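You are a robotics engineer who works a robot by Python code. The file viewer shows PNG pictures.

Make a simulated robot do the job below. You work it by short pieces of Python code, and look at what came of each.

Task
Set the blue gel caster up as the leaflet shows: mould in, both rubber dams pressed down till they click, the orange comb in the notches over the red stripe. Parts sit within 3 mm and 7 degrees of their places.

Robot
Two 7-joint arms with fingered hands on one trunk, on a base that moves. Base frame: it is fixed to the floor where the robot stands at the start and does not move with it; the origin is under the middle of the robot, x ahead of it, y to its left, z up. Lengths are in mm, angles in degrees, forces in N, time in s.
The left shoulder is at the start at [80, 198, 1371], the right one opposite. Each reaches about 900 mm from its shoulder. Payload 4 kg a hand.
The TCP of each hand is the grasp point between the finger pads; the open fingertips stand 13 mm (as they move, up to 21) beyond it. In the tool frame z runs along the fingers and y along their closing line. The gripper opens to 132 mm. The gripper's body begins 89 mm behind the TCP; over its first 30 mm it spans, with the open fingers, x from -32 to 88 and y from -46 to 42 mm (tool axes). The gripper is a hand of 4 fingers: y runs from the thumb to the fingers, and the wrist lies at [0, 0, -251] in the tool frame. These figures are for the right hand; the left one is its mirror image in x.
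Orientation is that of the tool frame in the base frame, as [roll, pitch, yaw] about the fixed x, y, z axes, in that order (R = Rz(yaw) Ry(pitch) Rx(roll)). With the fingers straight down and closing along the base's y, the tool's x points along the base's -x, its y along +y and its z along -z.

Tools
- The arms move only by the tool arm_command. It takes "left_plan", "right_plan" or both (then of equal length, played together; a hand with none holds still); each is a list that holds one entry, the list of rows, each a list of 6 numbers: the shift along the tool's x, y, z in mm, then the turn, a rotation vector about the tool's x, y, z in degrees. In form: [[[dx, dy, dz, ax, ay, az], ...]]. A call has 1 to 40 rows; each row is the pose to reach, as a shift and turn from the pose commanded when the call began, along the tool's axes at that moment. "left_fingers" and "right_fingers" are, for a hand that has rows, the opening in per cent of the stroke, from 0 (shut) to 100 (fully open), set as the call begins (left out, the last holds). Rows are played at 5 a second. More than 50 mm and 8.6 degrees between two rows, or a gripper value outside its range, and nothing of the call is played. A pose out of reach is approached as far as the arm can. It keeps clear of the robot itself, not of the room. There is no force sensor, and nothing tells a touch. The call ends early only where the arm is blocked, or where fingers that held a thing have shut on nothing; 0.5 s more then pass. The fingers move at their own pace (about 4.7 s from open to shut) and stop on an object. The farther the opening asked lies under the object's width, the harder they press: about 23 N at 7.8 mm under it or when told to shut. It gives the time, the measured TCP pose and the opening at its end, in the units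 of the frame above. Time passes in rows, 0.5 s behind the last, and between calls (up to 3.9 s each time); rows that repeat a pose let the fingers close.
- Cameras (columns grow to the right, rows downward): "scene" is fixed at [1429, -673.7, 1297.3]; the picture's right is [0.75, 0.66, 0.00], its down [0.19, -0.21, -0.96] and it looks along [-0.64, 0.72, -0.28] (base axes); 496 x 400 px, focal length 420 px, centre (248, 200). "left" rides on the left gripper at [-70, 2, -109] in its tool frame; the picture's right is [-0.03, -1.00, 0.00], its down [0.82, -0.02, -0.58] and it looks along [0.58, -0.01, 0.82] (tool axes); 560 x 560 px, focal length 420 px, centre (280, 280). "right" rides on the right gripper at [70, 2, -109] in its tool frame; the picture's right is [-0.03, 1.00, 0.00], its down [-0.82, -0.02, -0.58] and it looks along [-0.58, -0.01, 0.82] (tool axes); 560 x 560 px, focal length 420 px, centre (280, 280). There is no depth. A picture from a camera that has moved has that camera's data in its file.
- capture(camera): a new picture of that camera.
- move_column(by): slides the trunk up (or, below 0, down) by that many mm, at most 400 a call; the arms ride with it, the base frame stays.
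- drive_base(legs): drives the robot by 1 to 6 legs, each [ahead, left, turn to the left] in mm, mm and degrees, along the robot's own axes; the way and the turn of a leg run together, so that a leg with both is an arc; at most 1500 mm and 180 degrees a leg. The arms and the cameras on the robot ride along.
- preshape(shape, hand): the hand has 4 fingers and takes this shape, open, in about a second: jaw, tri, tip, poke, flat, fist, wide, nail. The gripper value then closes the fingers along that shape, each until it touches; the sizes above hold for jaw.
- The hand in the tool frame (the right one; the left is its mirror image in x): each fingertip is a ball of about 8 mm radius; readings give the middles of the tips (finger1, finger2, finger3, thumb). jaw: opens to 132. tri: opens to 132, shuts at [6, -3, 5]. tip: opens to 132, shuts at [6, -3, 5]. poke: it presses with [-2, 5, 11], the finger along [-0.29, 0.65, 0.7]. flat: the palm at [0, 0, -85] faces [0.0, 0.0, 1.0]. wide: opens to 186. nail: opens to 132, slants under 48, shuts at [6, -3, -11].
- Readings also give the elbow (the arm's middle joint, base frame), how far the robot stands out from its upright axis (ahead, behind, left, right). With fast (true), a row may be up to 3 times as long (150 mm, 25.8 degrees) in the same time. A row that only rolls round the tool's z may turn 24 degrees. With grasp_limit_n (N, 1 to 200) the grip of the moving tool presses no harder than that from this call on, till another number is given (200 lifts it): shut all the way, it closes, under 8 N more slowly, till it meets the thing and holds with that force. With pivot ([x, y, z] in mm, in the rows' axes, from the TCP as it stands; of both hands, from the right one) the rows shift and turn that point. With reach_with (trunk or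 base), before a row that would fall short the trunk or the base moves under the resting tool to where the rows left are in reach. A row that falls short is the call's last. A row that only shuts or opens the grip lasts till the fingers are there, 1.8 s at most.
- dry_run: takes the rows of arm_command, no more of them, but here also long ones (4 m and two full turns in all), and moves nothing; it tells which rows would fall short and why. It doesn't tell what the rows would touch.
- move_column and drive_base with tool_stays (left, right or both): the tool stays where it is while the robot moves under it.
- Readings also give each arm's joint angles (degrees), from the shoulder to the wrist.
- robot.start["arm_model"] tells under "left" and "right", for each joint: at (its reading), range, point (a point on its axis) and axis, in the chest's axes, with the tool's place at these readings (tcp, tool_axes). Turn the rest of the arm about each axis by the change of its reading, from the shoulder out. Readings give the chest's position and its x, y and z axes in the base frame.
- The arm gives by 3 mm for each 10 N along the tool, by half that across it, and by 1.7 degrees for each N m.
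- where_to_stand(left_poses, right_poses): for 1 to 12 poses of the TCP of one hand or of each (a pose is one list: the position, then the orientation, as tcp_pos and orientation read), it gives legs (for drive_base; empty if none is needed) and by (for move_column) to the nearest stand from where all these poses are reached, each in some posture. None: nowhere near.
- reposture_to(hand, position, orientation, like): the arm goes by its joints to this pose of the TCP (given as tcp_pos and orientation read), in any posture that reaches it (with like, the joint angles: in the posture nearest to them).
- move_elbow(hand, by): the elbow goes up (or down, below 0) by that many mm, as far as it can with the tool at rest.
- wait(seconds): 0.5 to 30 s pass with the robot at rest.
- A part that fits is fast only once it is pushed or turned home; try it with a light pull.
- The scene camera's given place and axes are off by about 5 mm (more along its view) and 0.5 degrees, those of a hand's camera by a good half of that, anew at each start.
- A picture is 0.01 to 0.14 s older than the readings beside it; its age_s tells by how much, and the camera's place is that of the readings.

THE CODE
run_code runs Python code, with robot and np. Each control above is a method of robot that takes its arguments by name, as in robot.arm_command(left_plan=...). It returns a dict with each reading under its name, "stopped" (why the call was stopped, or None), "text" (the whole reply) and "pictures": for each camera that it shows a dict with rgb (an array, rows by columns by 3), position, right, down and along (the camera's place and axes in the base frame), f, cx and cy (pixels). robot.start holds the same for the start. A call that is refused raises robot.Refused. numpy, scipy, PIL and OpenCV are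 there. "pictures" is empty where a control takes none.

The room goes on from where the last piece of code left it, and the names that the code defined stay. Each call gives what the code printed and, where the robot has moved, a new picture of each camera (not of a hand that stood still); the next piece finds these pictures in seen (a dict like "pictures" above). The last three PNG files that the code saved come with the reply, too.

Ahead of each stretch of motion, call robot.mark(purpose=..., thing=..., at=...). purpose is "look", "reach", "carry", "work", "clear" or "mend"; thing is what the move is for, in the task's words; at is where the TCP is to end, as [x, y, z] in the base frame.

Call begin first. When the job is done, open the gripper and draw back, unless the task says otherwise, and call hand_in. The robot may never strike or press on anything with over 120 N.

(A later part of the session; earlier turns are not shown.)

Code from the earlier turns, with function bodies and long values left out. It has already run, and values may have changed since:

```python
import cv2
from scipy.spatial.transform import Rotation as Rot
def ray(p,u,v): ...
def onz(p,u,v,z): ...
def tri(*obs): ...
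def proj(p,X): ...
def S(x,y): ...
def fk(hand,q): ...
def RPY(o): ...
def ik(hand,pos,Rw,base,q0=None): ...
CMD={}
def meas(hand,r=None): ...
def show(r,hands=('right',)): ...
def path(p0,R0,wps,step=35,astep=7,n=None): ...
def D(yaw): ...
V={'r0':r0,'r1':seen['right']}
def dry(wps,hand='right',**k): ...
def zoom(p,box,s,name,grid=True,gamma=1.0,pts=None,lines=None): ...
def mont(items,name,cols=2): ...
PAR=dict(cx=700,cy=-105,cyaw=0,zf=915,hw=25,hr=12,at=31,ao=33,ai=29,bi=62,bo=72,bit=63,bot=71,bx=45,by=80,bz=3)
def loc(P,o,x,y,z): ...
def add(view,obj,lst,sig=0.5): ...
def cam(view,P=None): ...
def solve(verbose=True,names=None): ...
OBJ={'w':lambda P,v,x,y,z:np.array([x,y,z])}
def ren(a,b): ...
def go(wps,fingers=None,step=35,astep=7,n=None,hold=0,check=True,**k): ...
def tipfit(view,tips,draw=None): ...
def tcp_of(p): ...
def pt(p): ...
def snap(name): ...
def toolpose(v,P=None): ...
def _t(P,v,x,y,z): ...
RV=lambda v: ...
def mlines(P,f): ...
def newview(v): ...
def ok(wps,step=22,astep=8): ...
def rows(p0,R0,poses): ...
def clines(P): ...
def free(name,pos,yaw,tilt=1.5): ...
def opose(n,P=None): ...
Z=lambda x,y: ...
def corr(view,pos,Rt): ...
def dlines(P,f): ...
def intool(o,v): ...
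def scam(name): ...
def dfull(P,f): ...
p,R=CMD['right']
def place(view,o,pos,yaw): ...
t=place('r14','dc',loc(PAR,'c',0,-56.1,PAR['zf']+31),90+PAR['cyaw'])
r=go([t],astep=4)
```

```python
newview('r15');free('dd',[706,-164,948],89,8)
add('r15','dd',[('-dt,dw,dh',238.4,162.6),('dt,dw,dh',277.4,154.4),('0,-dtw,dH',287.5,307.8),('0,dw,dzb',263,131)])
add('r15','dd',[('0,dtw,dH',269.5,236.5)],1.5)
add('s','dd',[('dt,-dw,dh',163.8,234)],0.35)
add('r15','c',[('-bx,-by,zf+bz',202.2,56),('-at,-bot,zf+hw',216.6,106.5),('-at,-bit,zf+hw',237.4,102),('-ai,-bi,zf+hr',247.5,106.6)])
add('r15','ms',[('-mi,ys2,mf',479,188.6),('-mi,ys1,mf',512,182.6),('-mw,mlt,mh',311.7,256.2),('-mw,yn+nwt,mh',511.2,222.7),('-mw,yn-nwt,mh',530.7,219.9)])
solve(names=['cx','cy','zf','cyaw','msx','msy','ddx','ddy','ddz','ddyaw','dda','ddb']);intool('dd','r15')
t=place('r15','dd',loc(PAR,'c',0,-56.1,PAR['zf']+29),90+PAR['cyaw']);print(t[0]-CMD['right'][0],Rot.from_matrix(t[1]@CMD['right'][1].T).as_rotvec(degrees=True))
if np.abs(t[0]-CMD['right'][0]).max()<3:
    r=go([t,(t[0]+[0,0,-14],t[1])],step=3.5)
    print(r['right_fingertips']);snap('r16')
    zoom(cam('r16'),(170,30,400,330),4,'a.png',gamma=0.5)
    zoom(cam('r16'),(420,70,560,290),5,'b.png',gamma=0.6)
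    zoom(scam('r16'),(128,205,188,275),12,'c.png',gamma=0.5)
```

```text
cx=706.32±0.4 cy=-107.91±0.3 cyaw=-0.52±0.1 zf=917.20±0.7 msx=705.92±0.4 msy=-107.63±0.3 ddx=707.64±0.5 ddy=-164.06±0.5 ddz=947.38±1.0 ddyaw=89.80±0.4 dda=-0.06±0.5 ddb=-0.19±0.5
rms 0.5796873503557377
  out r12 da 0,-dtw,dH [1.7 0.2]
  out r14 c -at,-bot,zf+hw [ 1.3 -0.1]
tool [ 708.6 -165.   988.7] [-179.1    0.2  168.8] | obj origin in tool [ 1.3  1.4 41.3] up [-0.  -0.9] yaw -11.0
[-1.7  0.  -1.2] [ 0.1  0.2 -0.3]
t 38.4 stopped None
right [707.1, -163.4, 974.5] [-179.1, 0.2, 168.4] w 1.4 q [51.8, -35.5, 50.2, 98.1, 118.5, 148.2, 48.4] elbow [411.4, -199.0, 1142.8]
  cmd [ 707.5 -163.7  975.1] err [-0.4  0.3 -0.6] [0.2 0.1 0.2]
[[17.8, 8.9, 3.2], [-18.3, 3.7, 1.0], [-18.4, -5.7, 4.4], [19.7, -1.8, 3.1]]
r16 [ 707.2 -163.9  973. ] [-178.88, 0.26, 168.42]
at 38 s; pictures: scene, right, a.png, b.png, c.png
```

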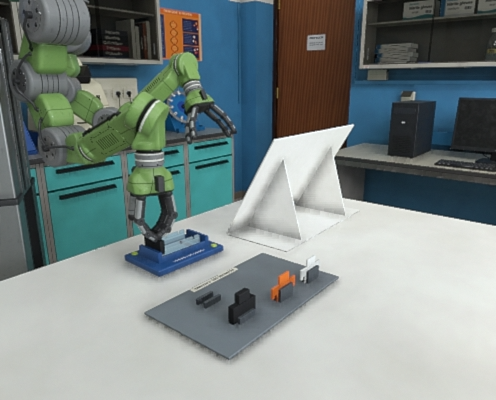

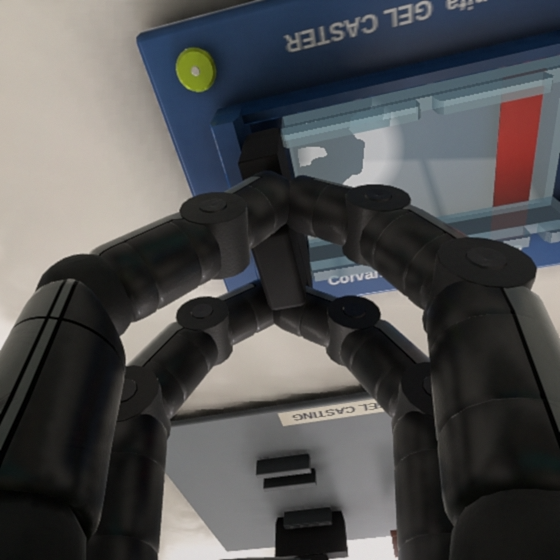

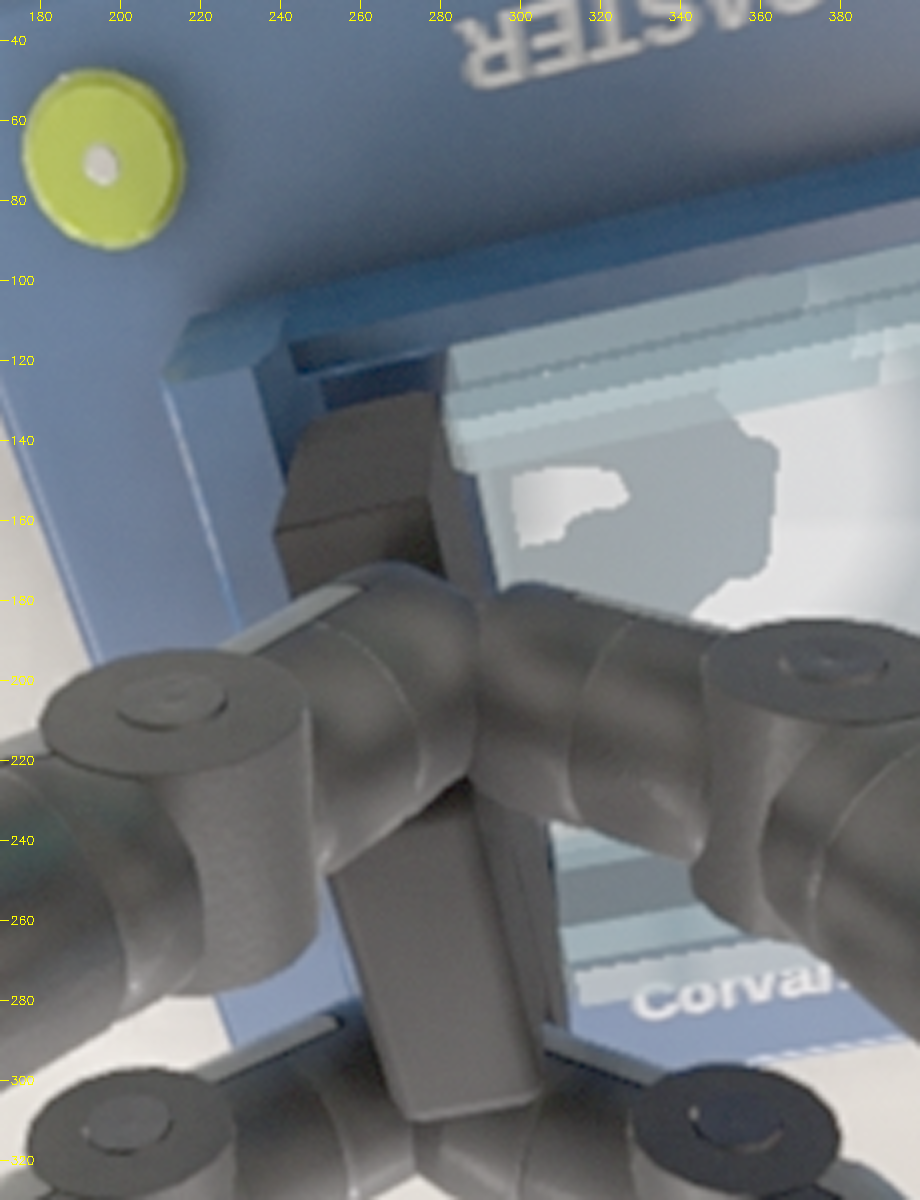

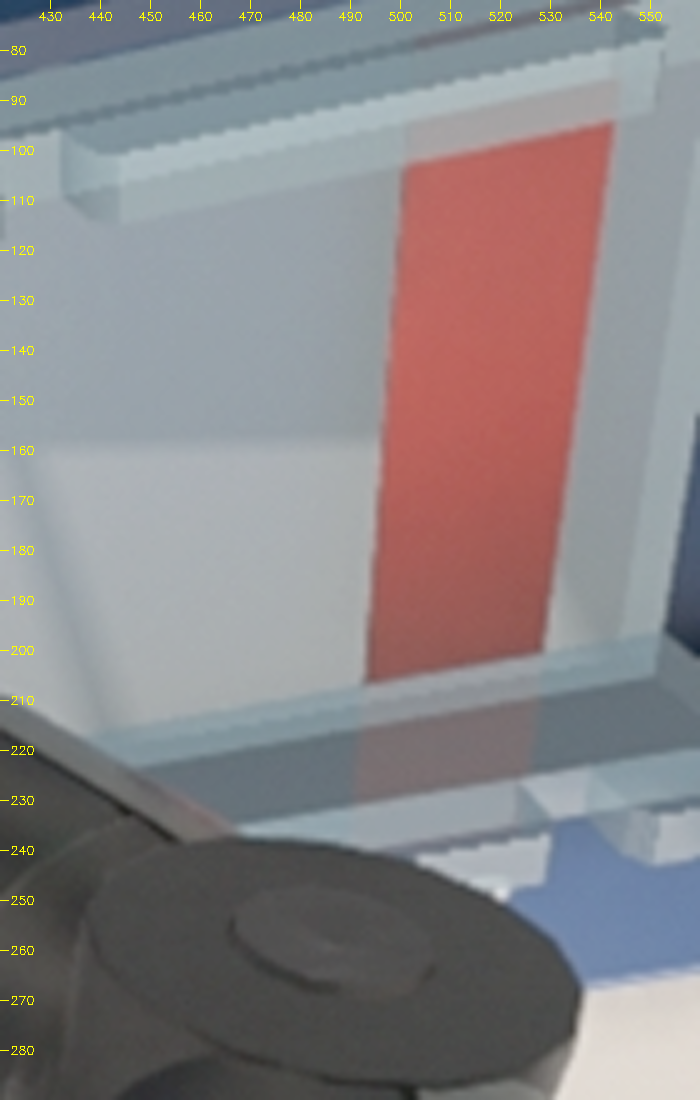

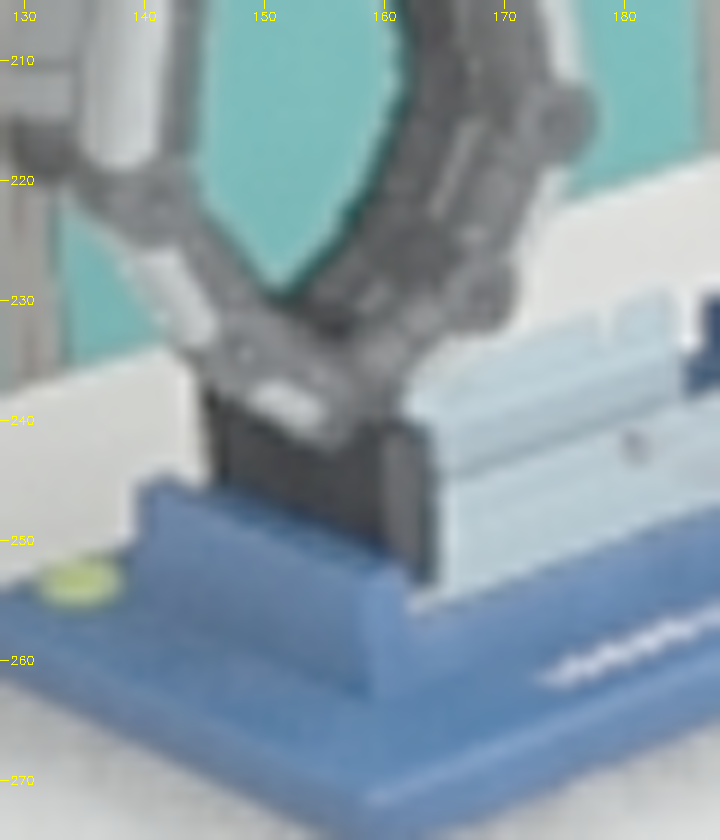

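```python
newview('r16');free('de',[706,-164,932],89,8)
add('r16','de',[('-dt,dw,dh',238.4,162.6),('dt,dw,dh',277.4,154.4),('0,-dtw,dH',287.5,307.8),('0,dw,dzb',263,131)])
add('r16','de',[('0,dtw,dH',269.5,236.5)],1.5)
add('s','de',[('dt,-dw,dh',163.9,240.3)],0.35)
add('r16','c',[('-bx,-by,zf+bz',195,71),('-at,-bot,zf+hw',210.4,126),('-at,-bit,zf+hw',232.6,121.4),('-ai,-bi,zf+hr',244,123.8)])
PAR.update(mdy=0)
add('r16','ms',[('-mi,ys2-mdy,mf',493,207),('-mi,ys1-mdy,mf',528.5,200.5),('-mw,mlt-mdy,mh',315,281.5),('-mw,yn+nwt-mdy,mh',529.2,246.2),('-mw,yn-nwt-mdy,mh',550.2,243)])
solve(names=['cx','cy','zf','cyaw','msx','msy','mdy','dex','dey','dez','deyaw','dea','deb']);intool('de','r16')
t=place('r16','de',loc(PAR,'c',0,-56.2,PAR['zf']),90+PAR['cyaw']);print(t[0]-CMD['right'][0],Rot.from_matrix(t[1]@CMD['right'][1].T).as_rotvec(degrees=True))
SEAT1=t
if np.abs(t[0]-CMD['right'][0])[:2].max()<2:
    robot.mark(purpose="work",thing="first rubber dam",at=[707,-165,958])
    R=CMD['right'][1]
    r=go([(t[0]+[0,0,12],R),(t[0]+[0,0,-8],R)],step=3)
    print(r['right_fingertips']);snap('r17')
    zoom(cam('r17'),(160,50,400,350),4,'a.png',gamma=0.5)
    zoom(cam('r17'),(420,70,560,290),5,'b.png',gamma=0.6)
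    zoom(scam('r17'),(128,205,188,275),12,'c.png',gamma=0.5)
```

```text
cx=706.41±0.4 cy=-107.86±0.3 cyaw=-0.52±0.1 zf=917.17±0.7 msx=706.01±0.4 msy=-107.60±0.3 dex=705.44±0.5 dey=-163.55±0.5 dez=932.32±1.0 deyaw=89.40±0.4 dea=-0.14±0.5 deb=-0.15±0.5 mdy=0.40±0.3
rms 0.5780672803163414
  out r12 da 0,-dtw,dH [1.7 0.2]
  out r14 c -at,-bot,zf+hw [ 1.3 -0.1]
tool [ 706.5 -164.4  973.6] [-178.9    0.2  168.4] | obj origin in tool [ 1.3  1.5 41.3] up [-0.1 -1. ] yaw -11.0
[  0.6  -0.6 -15.2] [0.1 0.2 0.1]
t 40.1 stopped None
right [706.3, -165.7, 961.9] [-179.1, 0.3, 168.3] w 2.0 q [52.0, -33.2, 45.8, 98.5, 121.6, 144.4, 51.2] elbow [414.1, -198.7, 1134.2]
  cmd [ 708.1 -164.3  952. ] err [-1.8 -1.4  9.9] [ 0.1 -0.   0.1]
[[17.8, 8.9, 3.2], [-18.3, 3.7, 1.0], [-18.9, -4.7, 4.5], [20.4, -0.6, 1.8]]
r17 [ 706.6 -166.3  959.7] [-179.05, 0.46, 168.48]
at 40 s; pictures: scene, right, a.png, b.png, c.png
```

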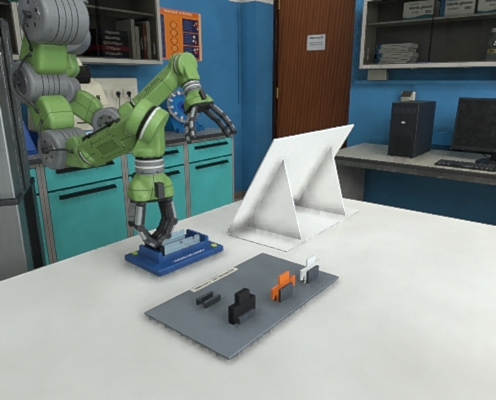

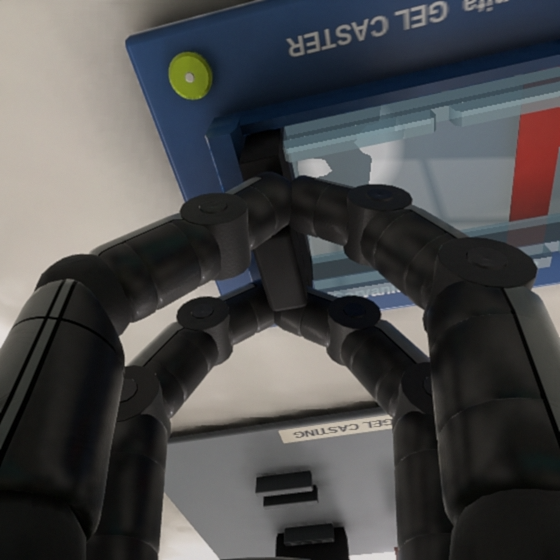

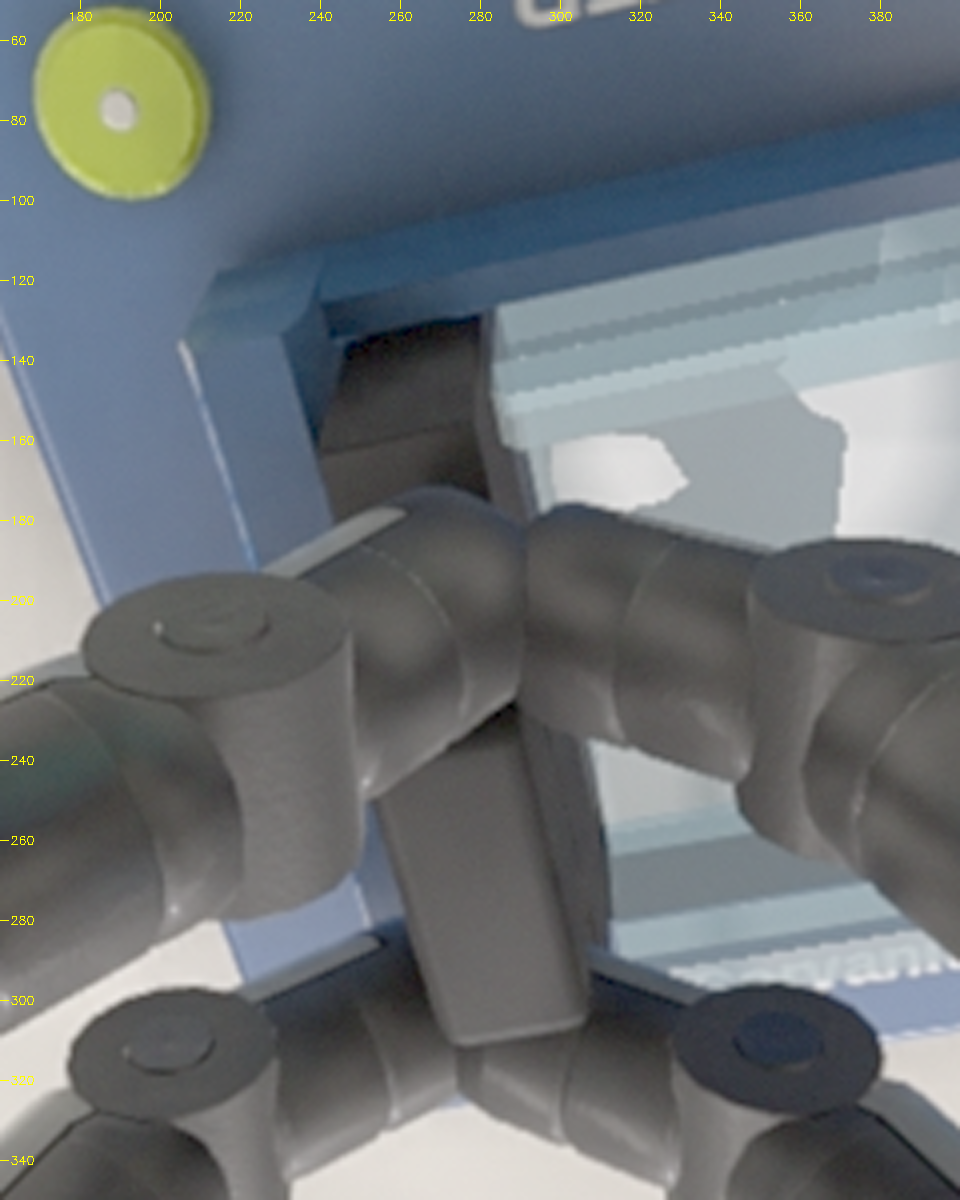

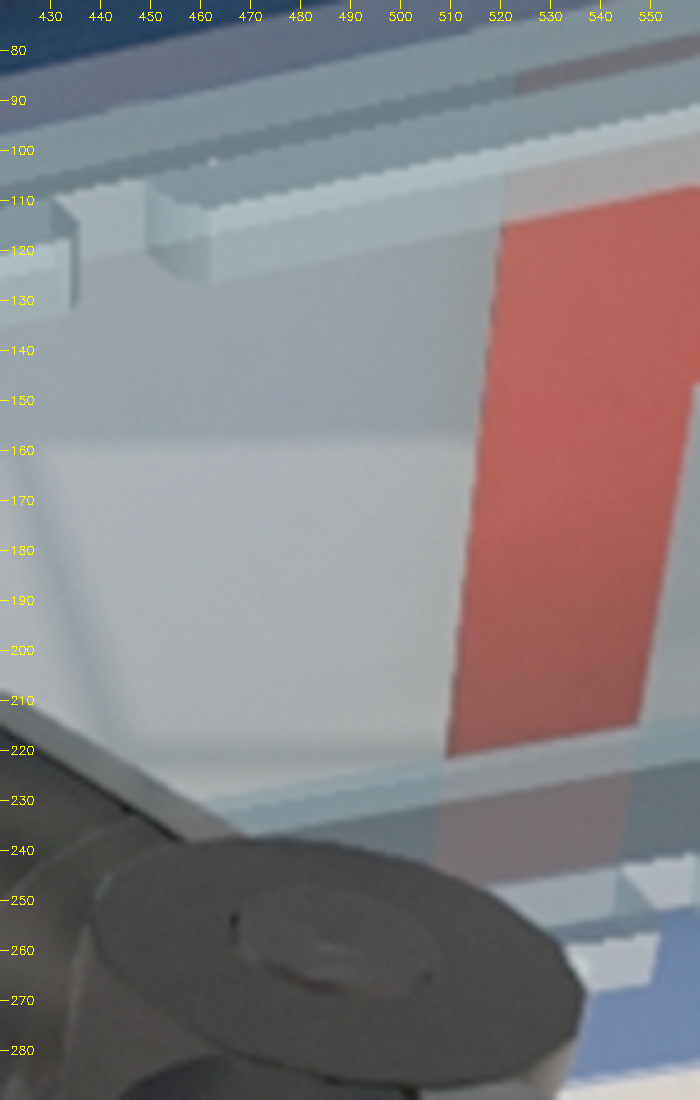

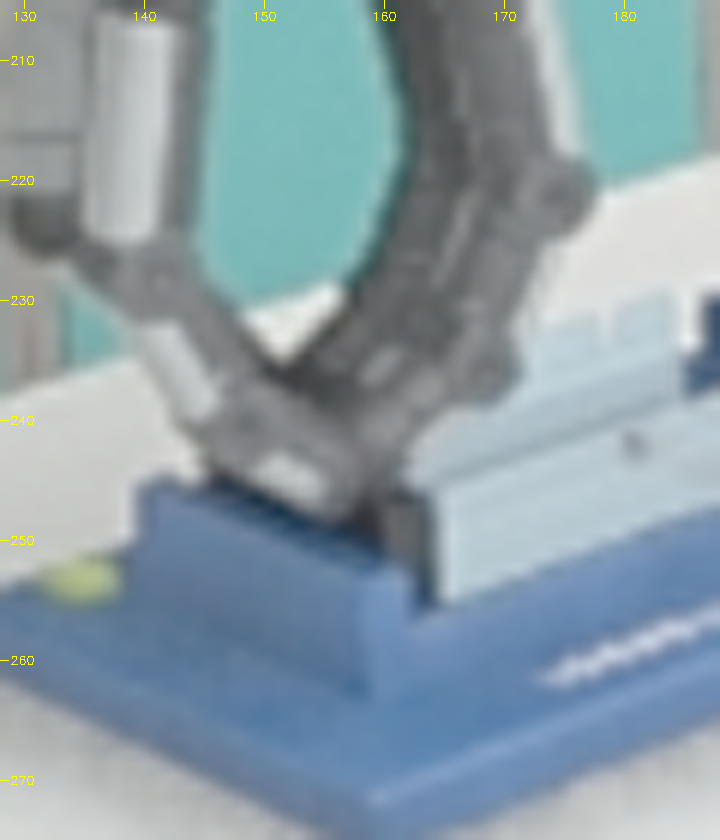

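```python
newview('r17');free('df',[706,-164,918],89,8)
add('r17','df',[('-dt,dw,dh',239.4,163.7),('dt,dw,dh',278.5,155.4),('0,-dtw,dH',289,309.3)])
add('r17','df',[('0,dtw,dH',271,238)],1.5)
add('s','df',[('dt,-dw,dh',164.1,245.7)],0.35)
add('r17','c',[('-bx,-by,zf+bz',189.6,77.3),('-at,-bot,zf+hw',205.6,138.3),('-at,-bit,zf+hw',229.5,133.6),('-ai,-bi,zf+hr',242.3,135.6)])
PAR.update(mdy2=0)
add('r17','ms',[('-mi,ys2-mdy2,mf',509,221.7),('-mi,ys1-mdy2,mf',547.5,214.6),('-mw,yn+nwt-mdy2,mh',550,266.3)])
solve(names=['cx','cy','zf','cyaw','msx','msy','mdy','mdy2','dfx','dfy','dfz','dfyaw','dfa','dfb','dez','ddz']);intool('df','r17')
mont([(scam(v),(150,225,180,260),16,dict(gamma=0.5)) for v in ('r15','r16','r17')],'a.png',cols=3)
```

```text
cx=706.45±0.4 cy=-107.94±0.3 cyaw=-0.51±0.1 zf=917.07±0.7 msx=706.05±0.4 msy=-107.69±0.3 ddz=947.27±0.9 dez=932.25±0.9 mdy=0.40±0.3 dfx=704.85±1.3 dfy=-164.59±1.4 dfz=919.81±1.0 dfyaw=89.18±0.7 dfa=-1.01±1.8 dfb=0.58±1.5 mdy2=0.88±0.4
rms 0.5715022442214195
  out r12 da 0,-dtw,dH [1.7 0.2]
tool [ 706.4 -165.3  960.1] [-179.1    0.5  168.5] | obj origin in tool [ 2.   1.  40.3] up [-0.8  0.2] yaw -10.7
at 40 s; pictures: a.png
```

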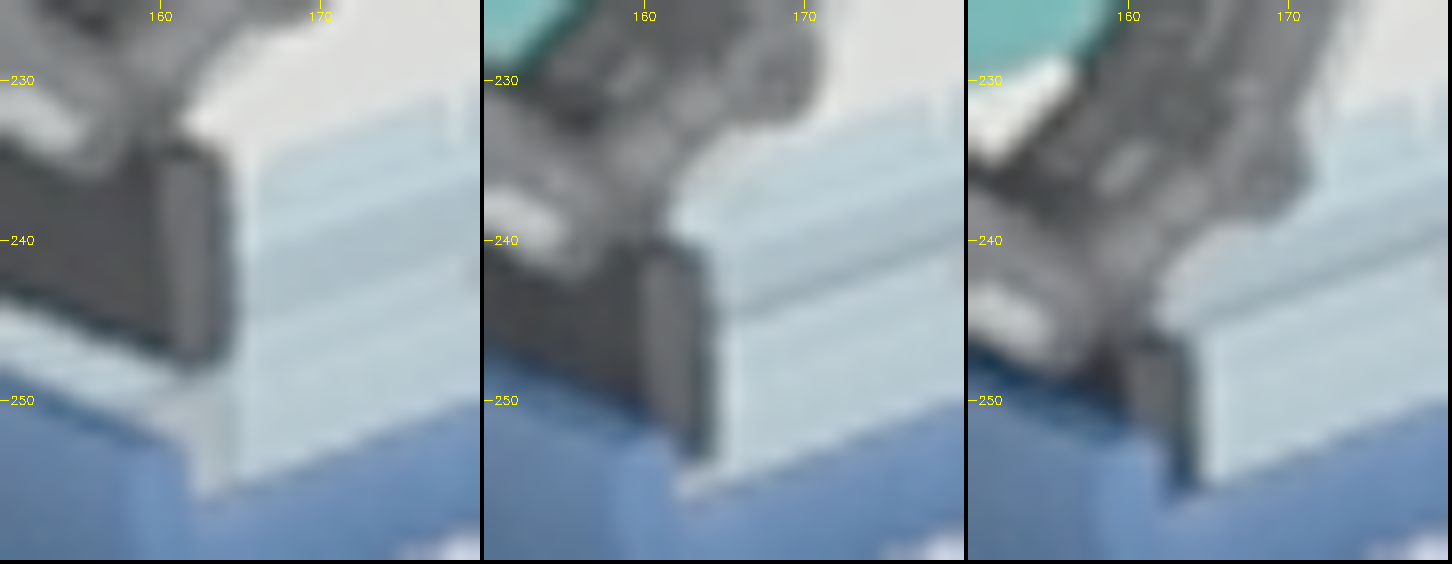

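```python
p,R=CMD['right']
r=go([(p+[0,0,-7],R)],step=2.4)
print(r['right_fingertips']);snap('r18')
mont([(V[v],(160,50,400,350),3,dict(gamma=0.5)) for v in ('r17','r18')],'a.png')
mont([(scam(v),(135,225,180,265),16,dict(gamma=0.5)) for v in ('r17','r18')],'b.png')
zoom(cam('r18'),(420,70,560,290),5,'c.png',gamma=0.6)
```

```text
t 41.0 stopped None
right [705.3, -165.6, 961.1] [-179.1, 0.6, 168.5] w 3.9 q [52.2, -32.5, 45.2, 98.2, 122.0, 144.1, 51.3] elbow [410.7, -200.4, 1134.5]
  cmd [ 708.1 -164.3  945. ] err [-2.8 -1.3 16.1] [ 0.1 -0.3  0.3]
[[17.8, 8.9, 3.2], [-18.3, 3.7, 1.0], [-18.9, -4.7, 4.5], [20.1, -0.6, 0.8]]
r18 [ 706.3 -166.2  958.9] [-179.13, 0.6, 168.54]
at 41 s; pictures: scene, a.png, b.png, c.png
```

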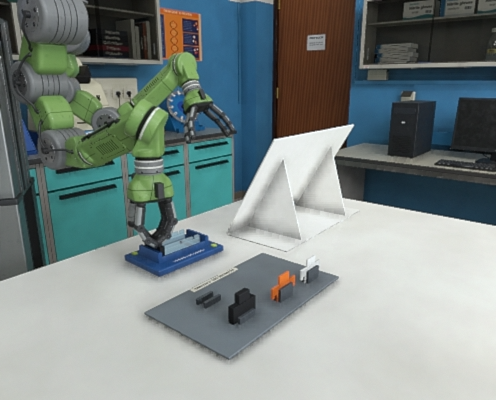

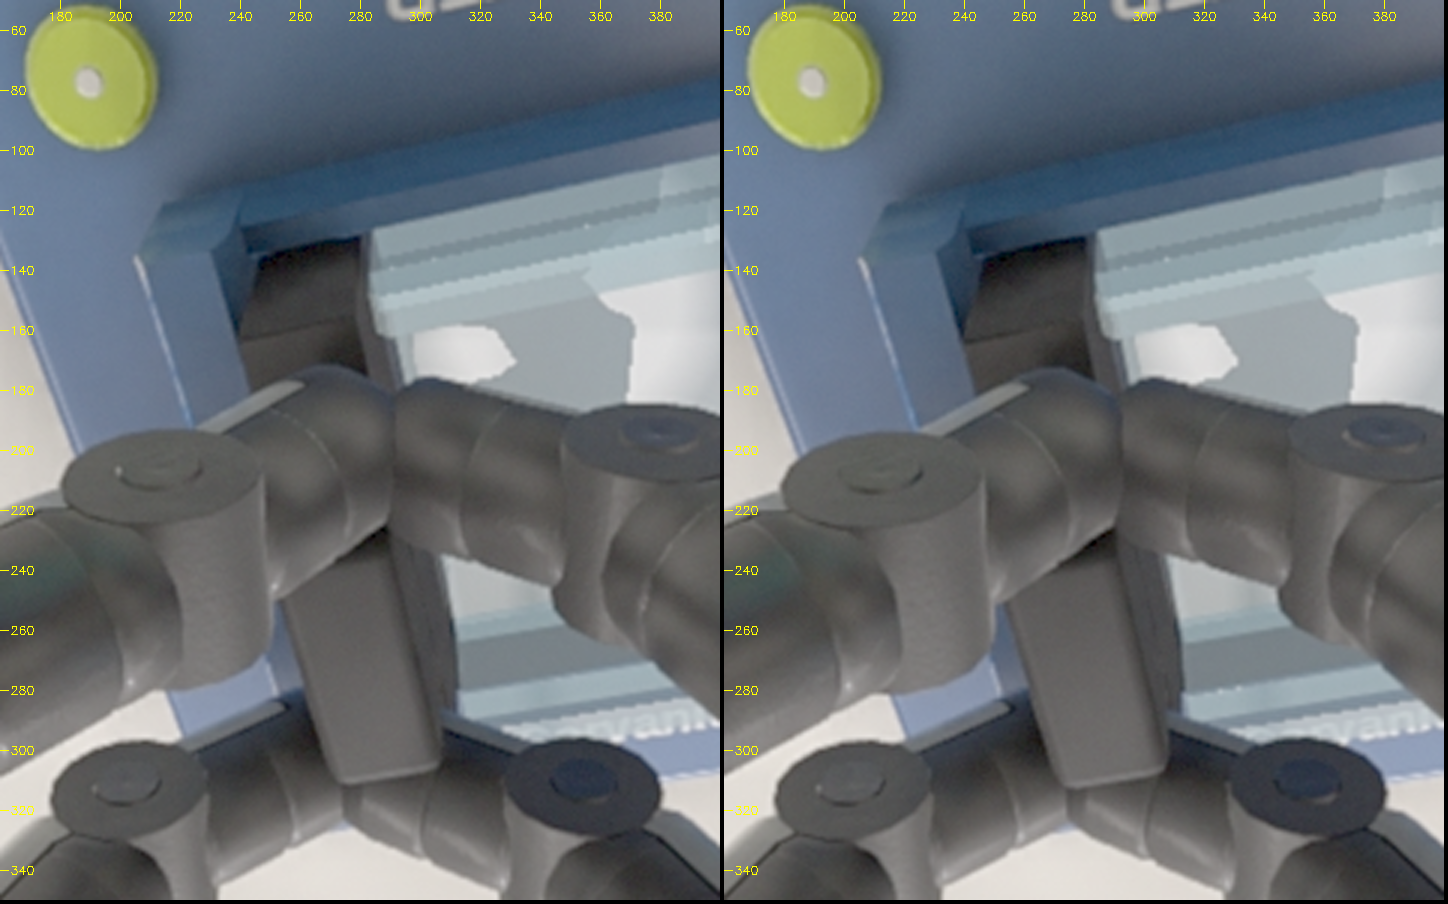

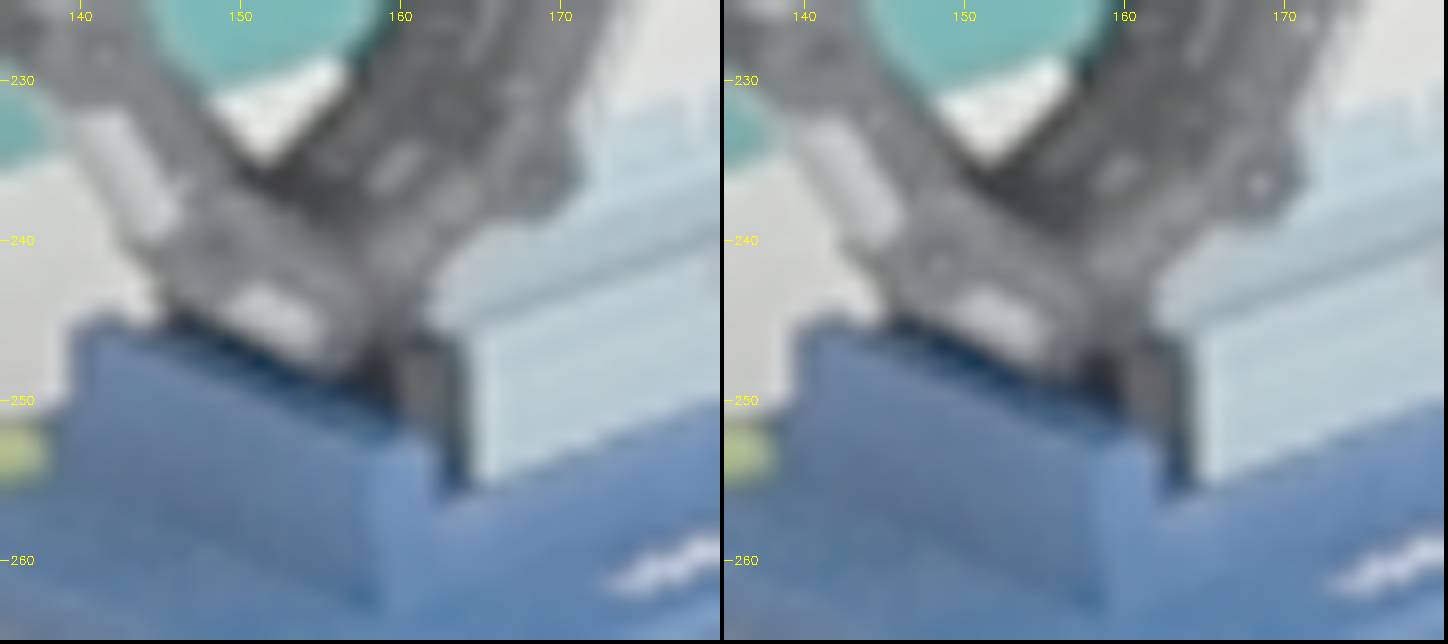

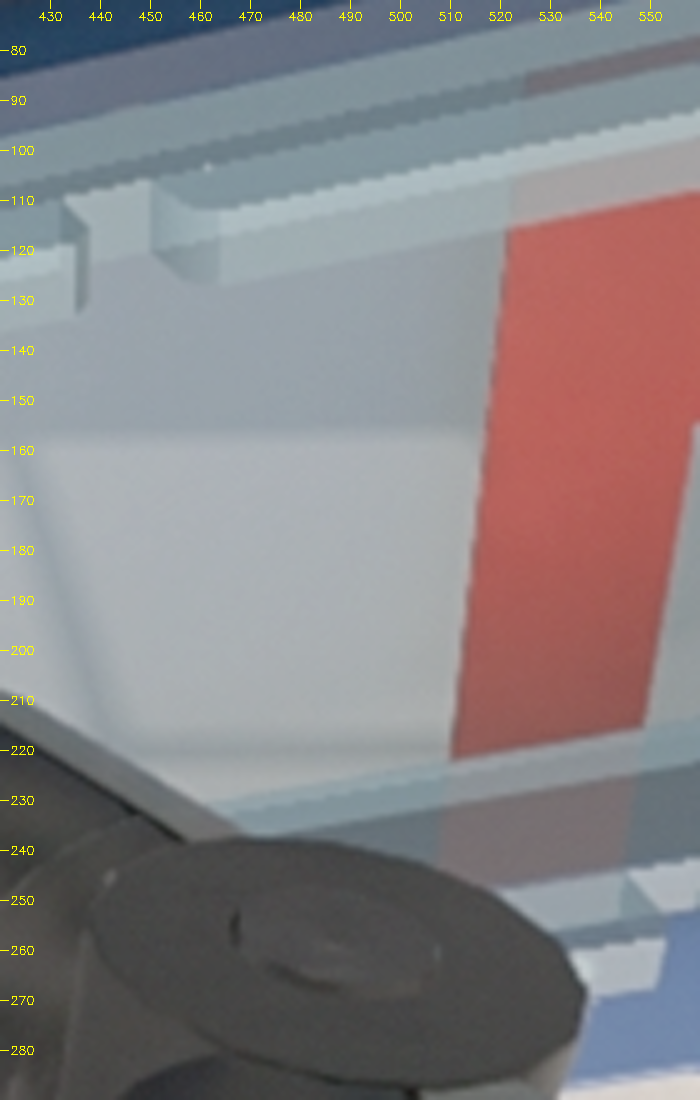

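```python
p,R=CMD['right']
r=go([(np.r_[p[:2],965.3],R)],step=5)
print(r['right_fingertips']);snap('r19')
mont([(V[v],(160,50,400,350),3,dict(gamma=0.5)) for v in ('r18','r19')],'a.png')
mont([(scam(v),(135,225,180,265),16,dict(gamma=0.5)) for v in ('r18','r19')],'b.png')
def shift(a,b,box,m=12):
    x0,y0,x1,y1=box;A=np.sqrt(V[a]['rgb'].astype(np.float32));B=np.sqrt(V[b]['rgb'].astype(np.float32))
    c=cv2.matchTemplate(B[y0-m:y1+m,x0-m:x1+m],A[y0:y1,x0:x1],cv2.TM_CCOEFF_NORMED);j,i=np.unravel_index(c.argmax(),c.shape)
    q=lambda l,c0,r_:0.5*(l-r_)/(l-2*c0+r_)
    if 0<i<2*m and 0<j<2*m: return np.round([i-m+q(*c[j,i-1:i+2]),j-m+q(*c[j-1:j+2,i]),c.max()],2).tolist()
    return [i-m,j-m,float(c.max())]
for a,b in (('r17','r18'),('r17','r19')):
    print(a,b,'bubble',shift(a,b,(165,50,215,103)),'wall',shift(a,b,(200,115,235,150)),'dam shoulder',shift(a,b,(245,148,275,168)),'tab end',shift(a,b,(270,298,305,314)))
```

```text
t 42.5 stopped None
right [706.7, -165.0, 964.9] [-179.0, 0.2, 168.2] w 0.0 q [52.1, -33.9, 47.0, 98.6, 120.5, 145.9, 50.1] elbow [413.1, -200.9, 1135.9]
  cmd [ 708.1 -164.3  965.3] err [-1.4 -0.7 -0.4] [0.1 0.1 0. ]
[[18.8, 11.7, 4.8], [-17.9, 4.4, 4.4], [-17.9, -9.0, 5.5], [20.6, -3.2, 4.9]]
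r19 [ 707.5 -165.1  963.9] [-179.03, 0.25, 168.3]
r17 r18 bubble [-0.2, -0.04, 1.0] wall [0.03, 0.18, 0.99] dam shoulder [-0.44, 0.87, 0.9] tab end [0.87, 1.3, 0.97]
r17 r19 bubble [0.49, -1.17, 0.98] wall [0.17, -2.31, 0.96] dam shoulder [-2.47, -3.0, 0.88] tab end [-0.42, -5.72, 0.95]
at 42 s; pictures: scene, right, left, a.png, b.png
```

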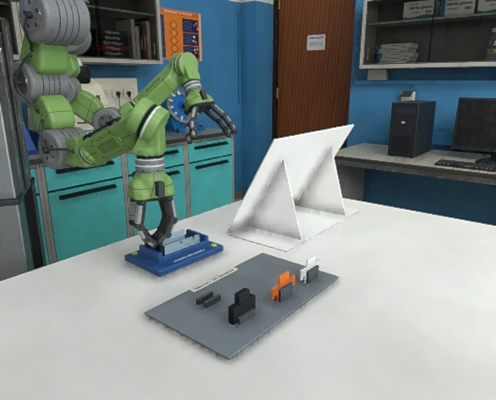

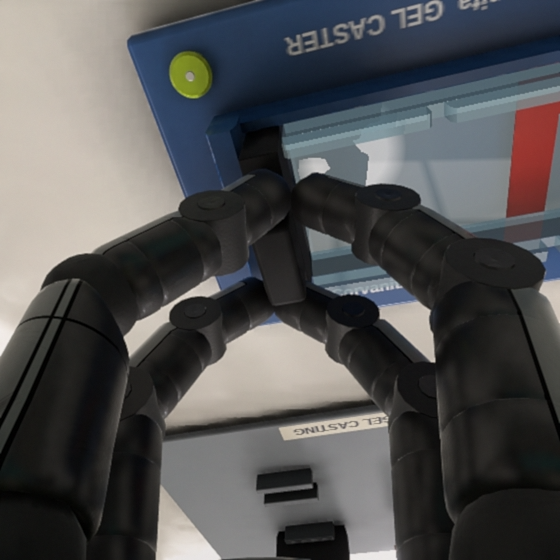

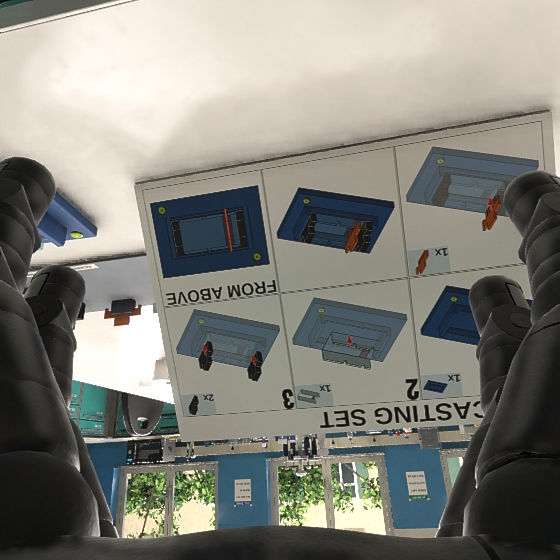

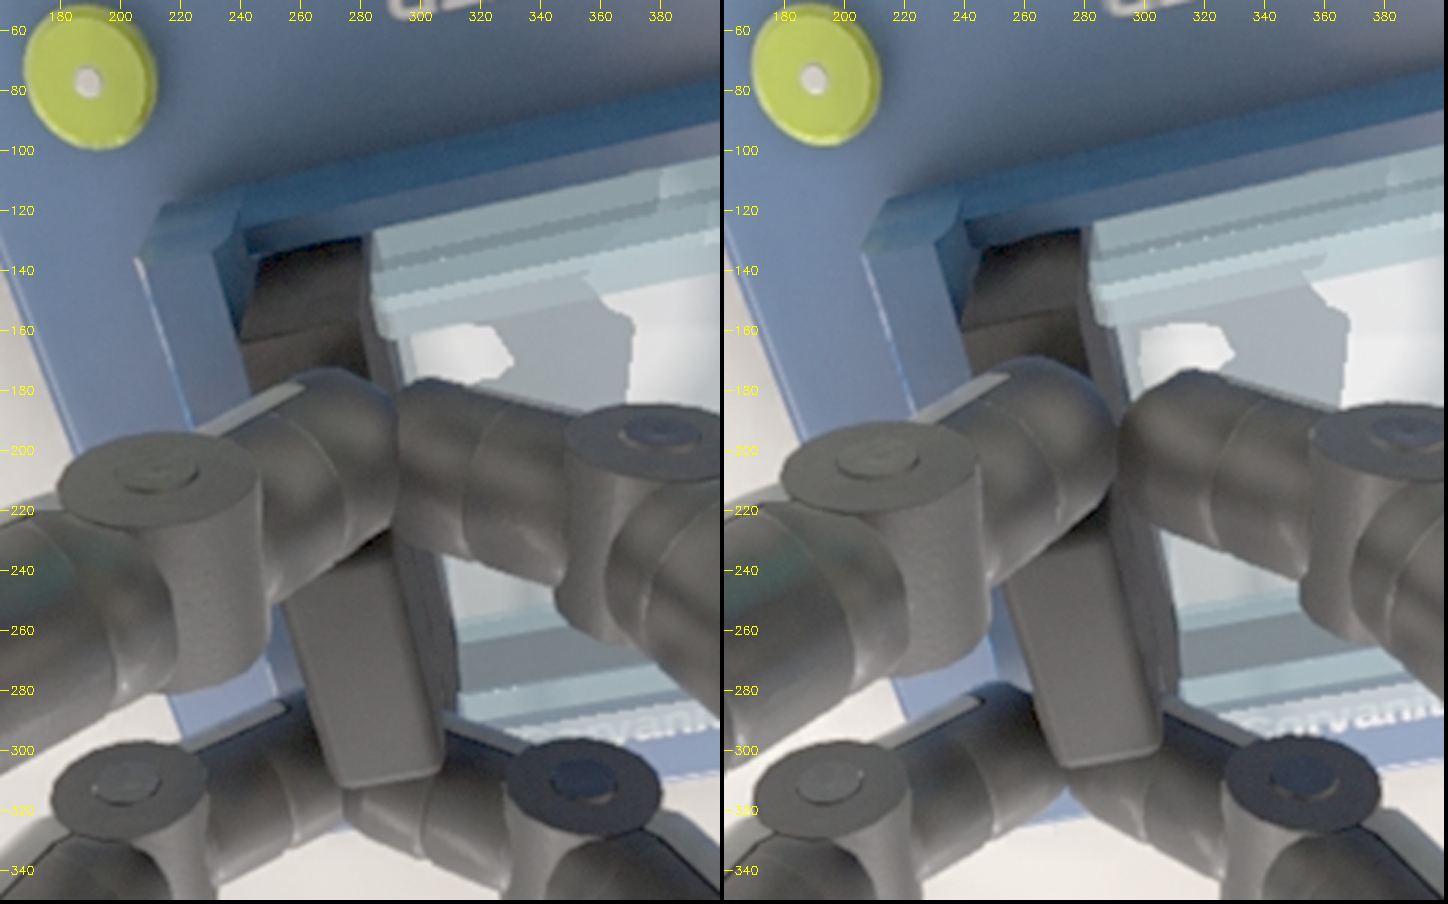

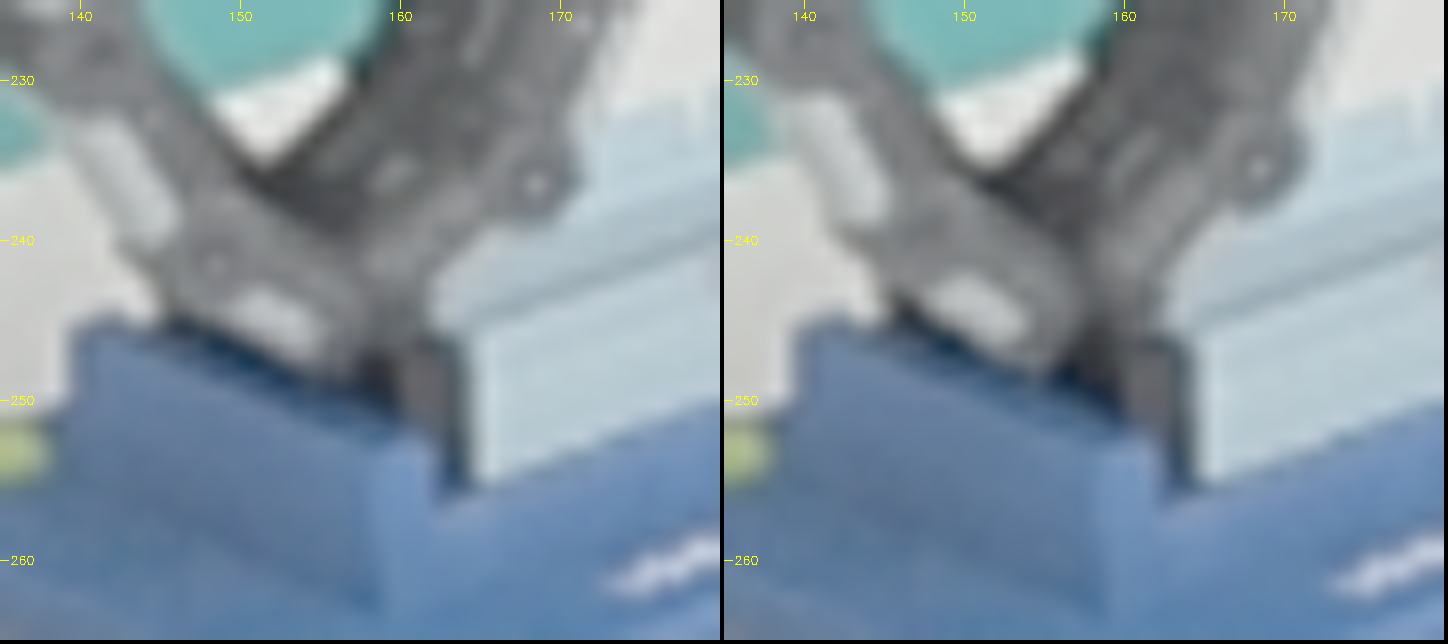

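```python
p,R=CMD['right']
r=go([(p+[0,0,3],R)],step=3)
print(r['right_fingertips']);snap('r20')
mont([(V[v],(160,50,400,350),3,dict(gamma=0.5)) for v in ('r19','r20')],'a.png')
mont([(scam(v),(135,225,180,265),16,dict(gamma=0.5)) for v in ('r19','r20')],'b.png')
for a,b in (('r19','r20'),):
    print(a,b,'bubble',shift(a,b,(165,50,215,103)),'wall',shift(a,b,(200,115,235,150)),'dam shoulder',shift(a,b,(245,145,275,165)),'tab end',shift(a,b,(270,292,305,308)))
```

```text
t 43.1 stopped None
right [708.1, -165.4, 966.2] [-178.9, 0.3, 168.3] w 0.0 q [52.1, -34.2, 47.6, 98.6, 120.0, 146.4, 49.7] elbow [414.0, -199.8, 1138.7]
  cmd [ 708.1 -164.3  968.3] err [ 0.  -1.1 -2.1] [-0.   0.   0.1]
[[18.1, 9.2, 4.1], [-17.7, 3.6, 4.5], [-18.0, -6.3, 4.9], [19.9, -0.9, 3.8]]
r20 [ 708.5 -164.6  965. ] [-179.02, 0.21, 168.34]
r19 r20 bubble [-2.43, 2.12, 0.99] wall [-0.93, 1.16, 0.98] dam shoulder [3.4, 0.37, 0.77] tab end [2.0, 1.05, 0.98]
at 43 s; pictures: scene, a.png, b.png
```

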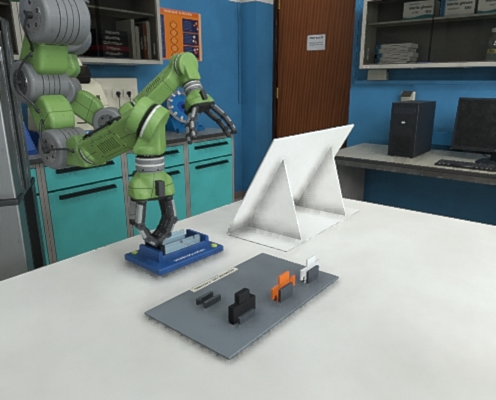

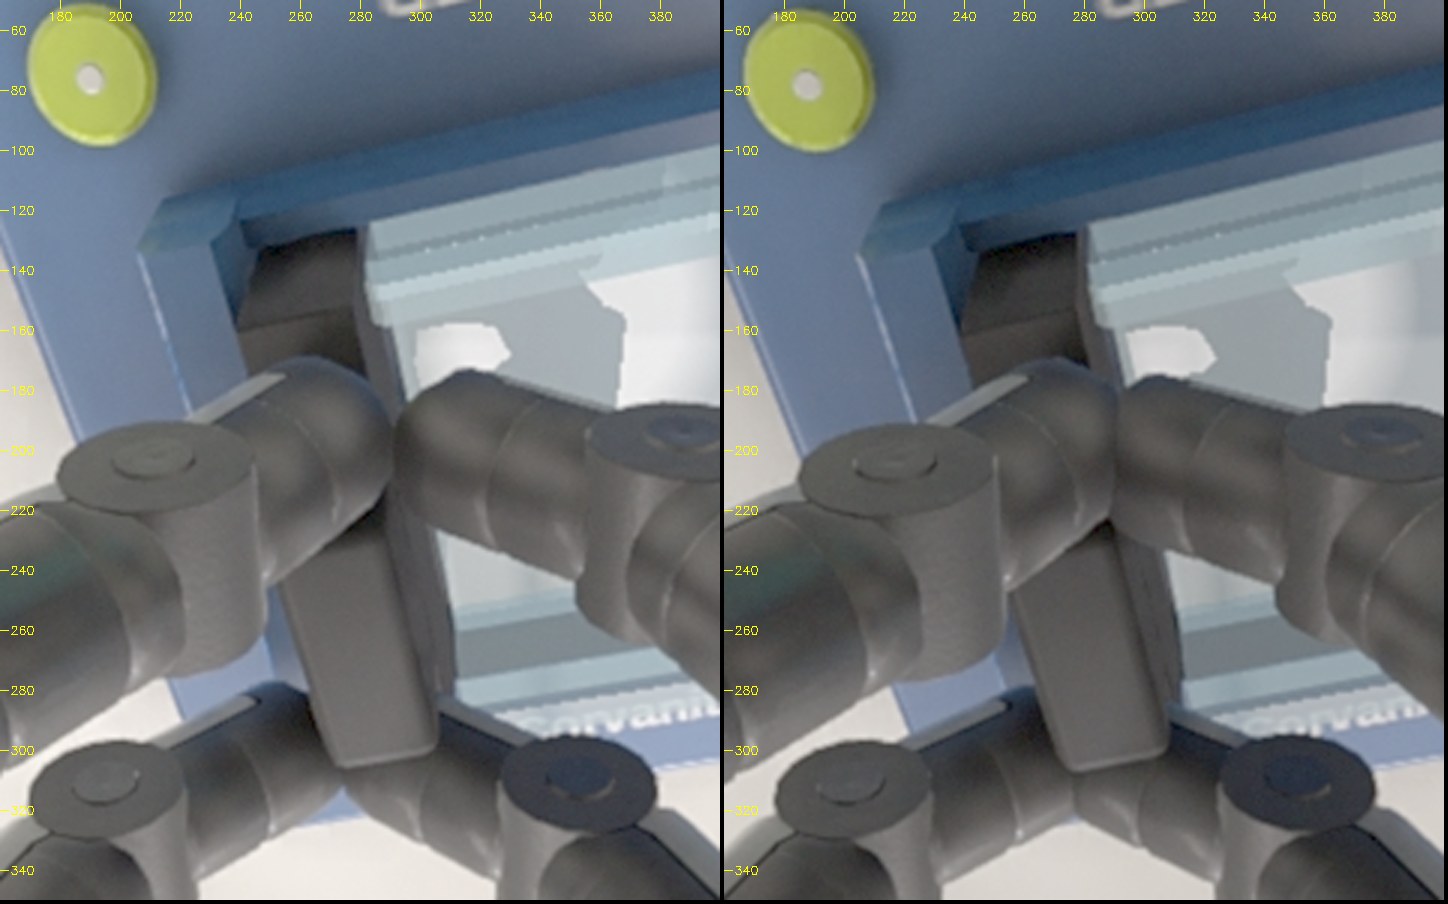

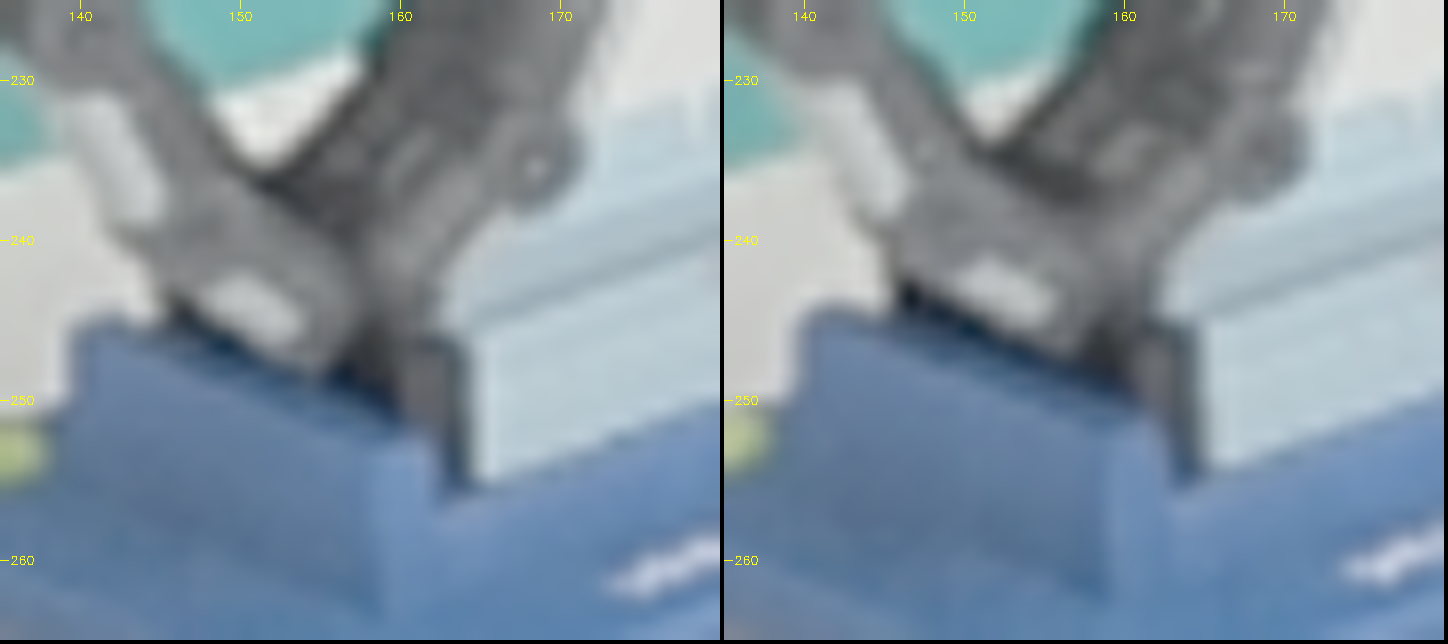

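```python
p,R=CMD['right']
r=go([(p+[0,0,-6.5],R)],step=3.5)
robot.mark(purpose="clear",thing="first rubber dam",at=[707,-165,992])
p,R=CMD['right']
r=go([(p,R)],fingers=27)
print(r['right_fingertips'])
if r['right_gripper_width']>22:
    r=go([(p+[0,0,31],R)],step=16)
snap('r21')
zoom(cam('r21'),(170,30,420,330),4,'a.png',gamma=0.5)
zoom(cam('r21'),(420,70,560,290),5,'b.png',gamma=0.6)
zoom(scam('r21'),(118,215,232,284),12,'c.png',gamma=0.6,lines=clines(PAR))
```

```text
t 43.8 stopped None
right [706.4, -165.4, 962.5] [-179.0, 0.4, 168.2] w 0.0 q [52.0, -33.7, 46.4, 98.9, 120.9, 145.2, 50.7] elbow [410.5, -199.6, 1138.2]
  cmd [ 708.1 -164.3  961.8] err [-1.7 -1.1  0.7] [ 0.  -0.1  0. ]
t 45.1 stopped None
right [706.7, -165.6, 962.2] [-179.1, 0.4, 168.4] w 37.1 q [52.0, -33.7, 46.2, 99.0, 121.1, 145.1, 50.7] elbow [410.7, -196.2, 1136.3]
  cmd [ 708.1 -164.3  961.8] err [-1.4 -1.3  0.4] [ 0.1 -0.1  0.2]
[[18.1, 25.4, 5.0], [-17.9, 28.4, 5.2], [-17.3, -26.1, 5.0], [18.7, -26.2, 4.7]]
t 46.0 stopped None
right [706.7, -164.2, 990.9] [-179.0, 0.3, 168.3] w 36.4 q [51.9, -37.3, 54.9, 97.0, 114.7, 152.8, 44.4] elbow [414.1, -197.3, 1149.6]
  cmd [ 708.1 -164.3  992.8] err [-1.4  0.1 -1.9] [ 0.1 -0.   0.1]
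r21 [ 705.9 -164.5  990.4] [-179.0, 0.29, 168.43]
at 46 s; pictures: scene, right, a.png, b.png, c.png
```

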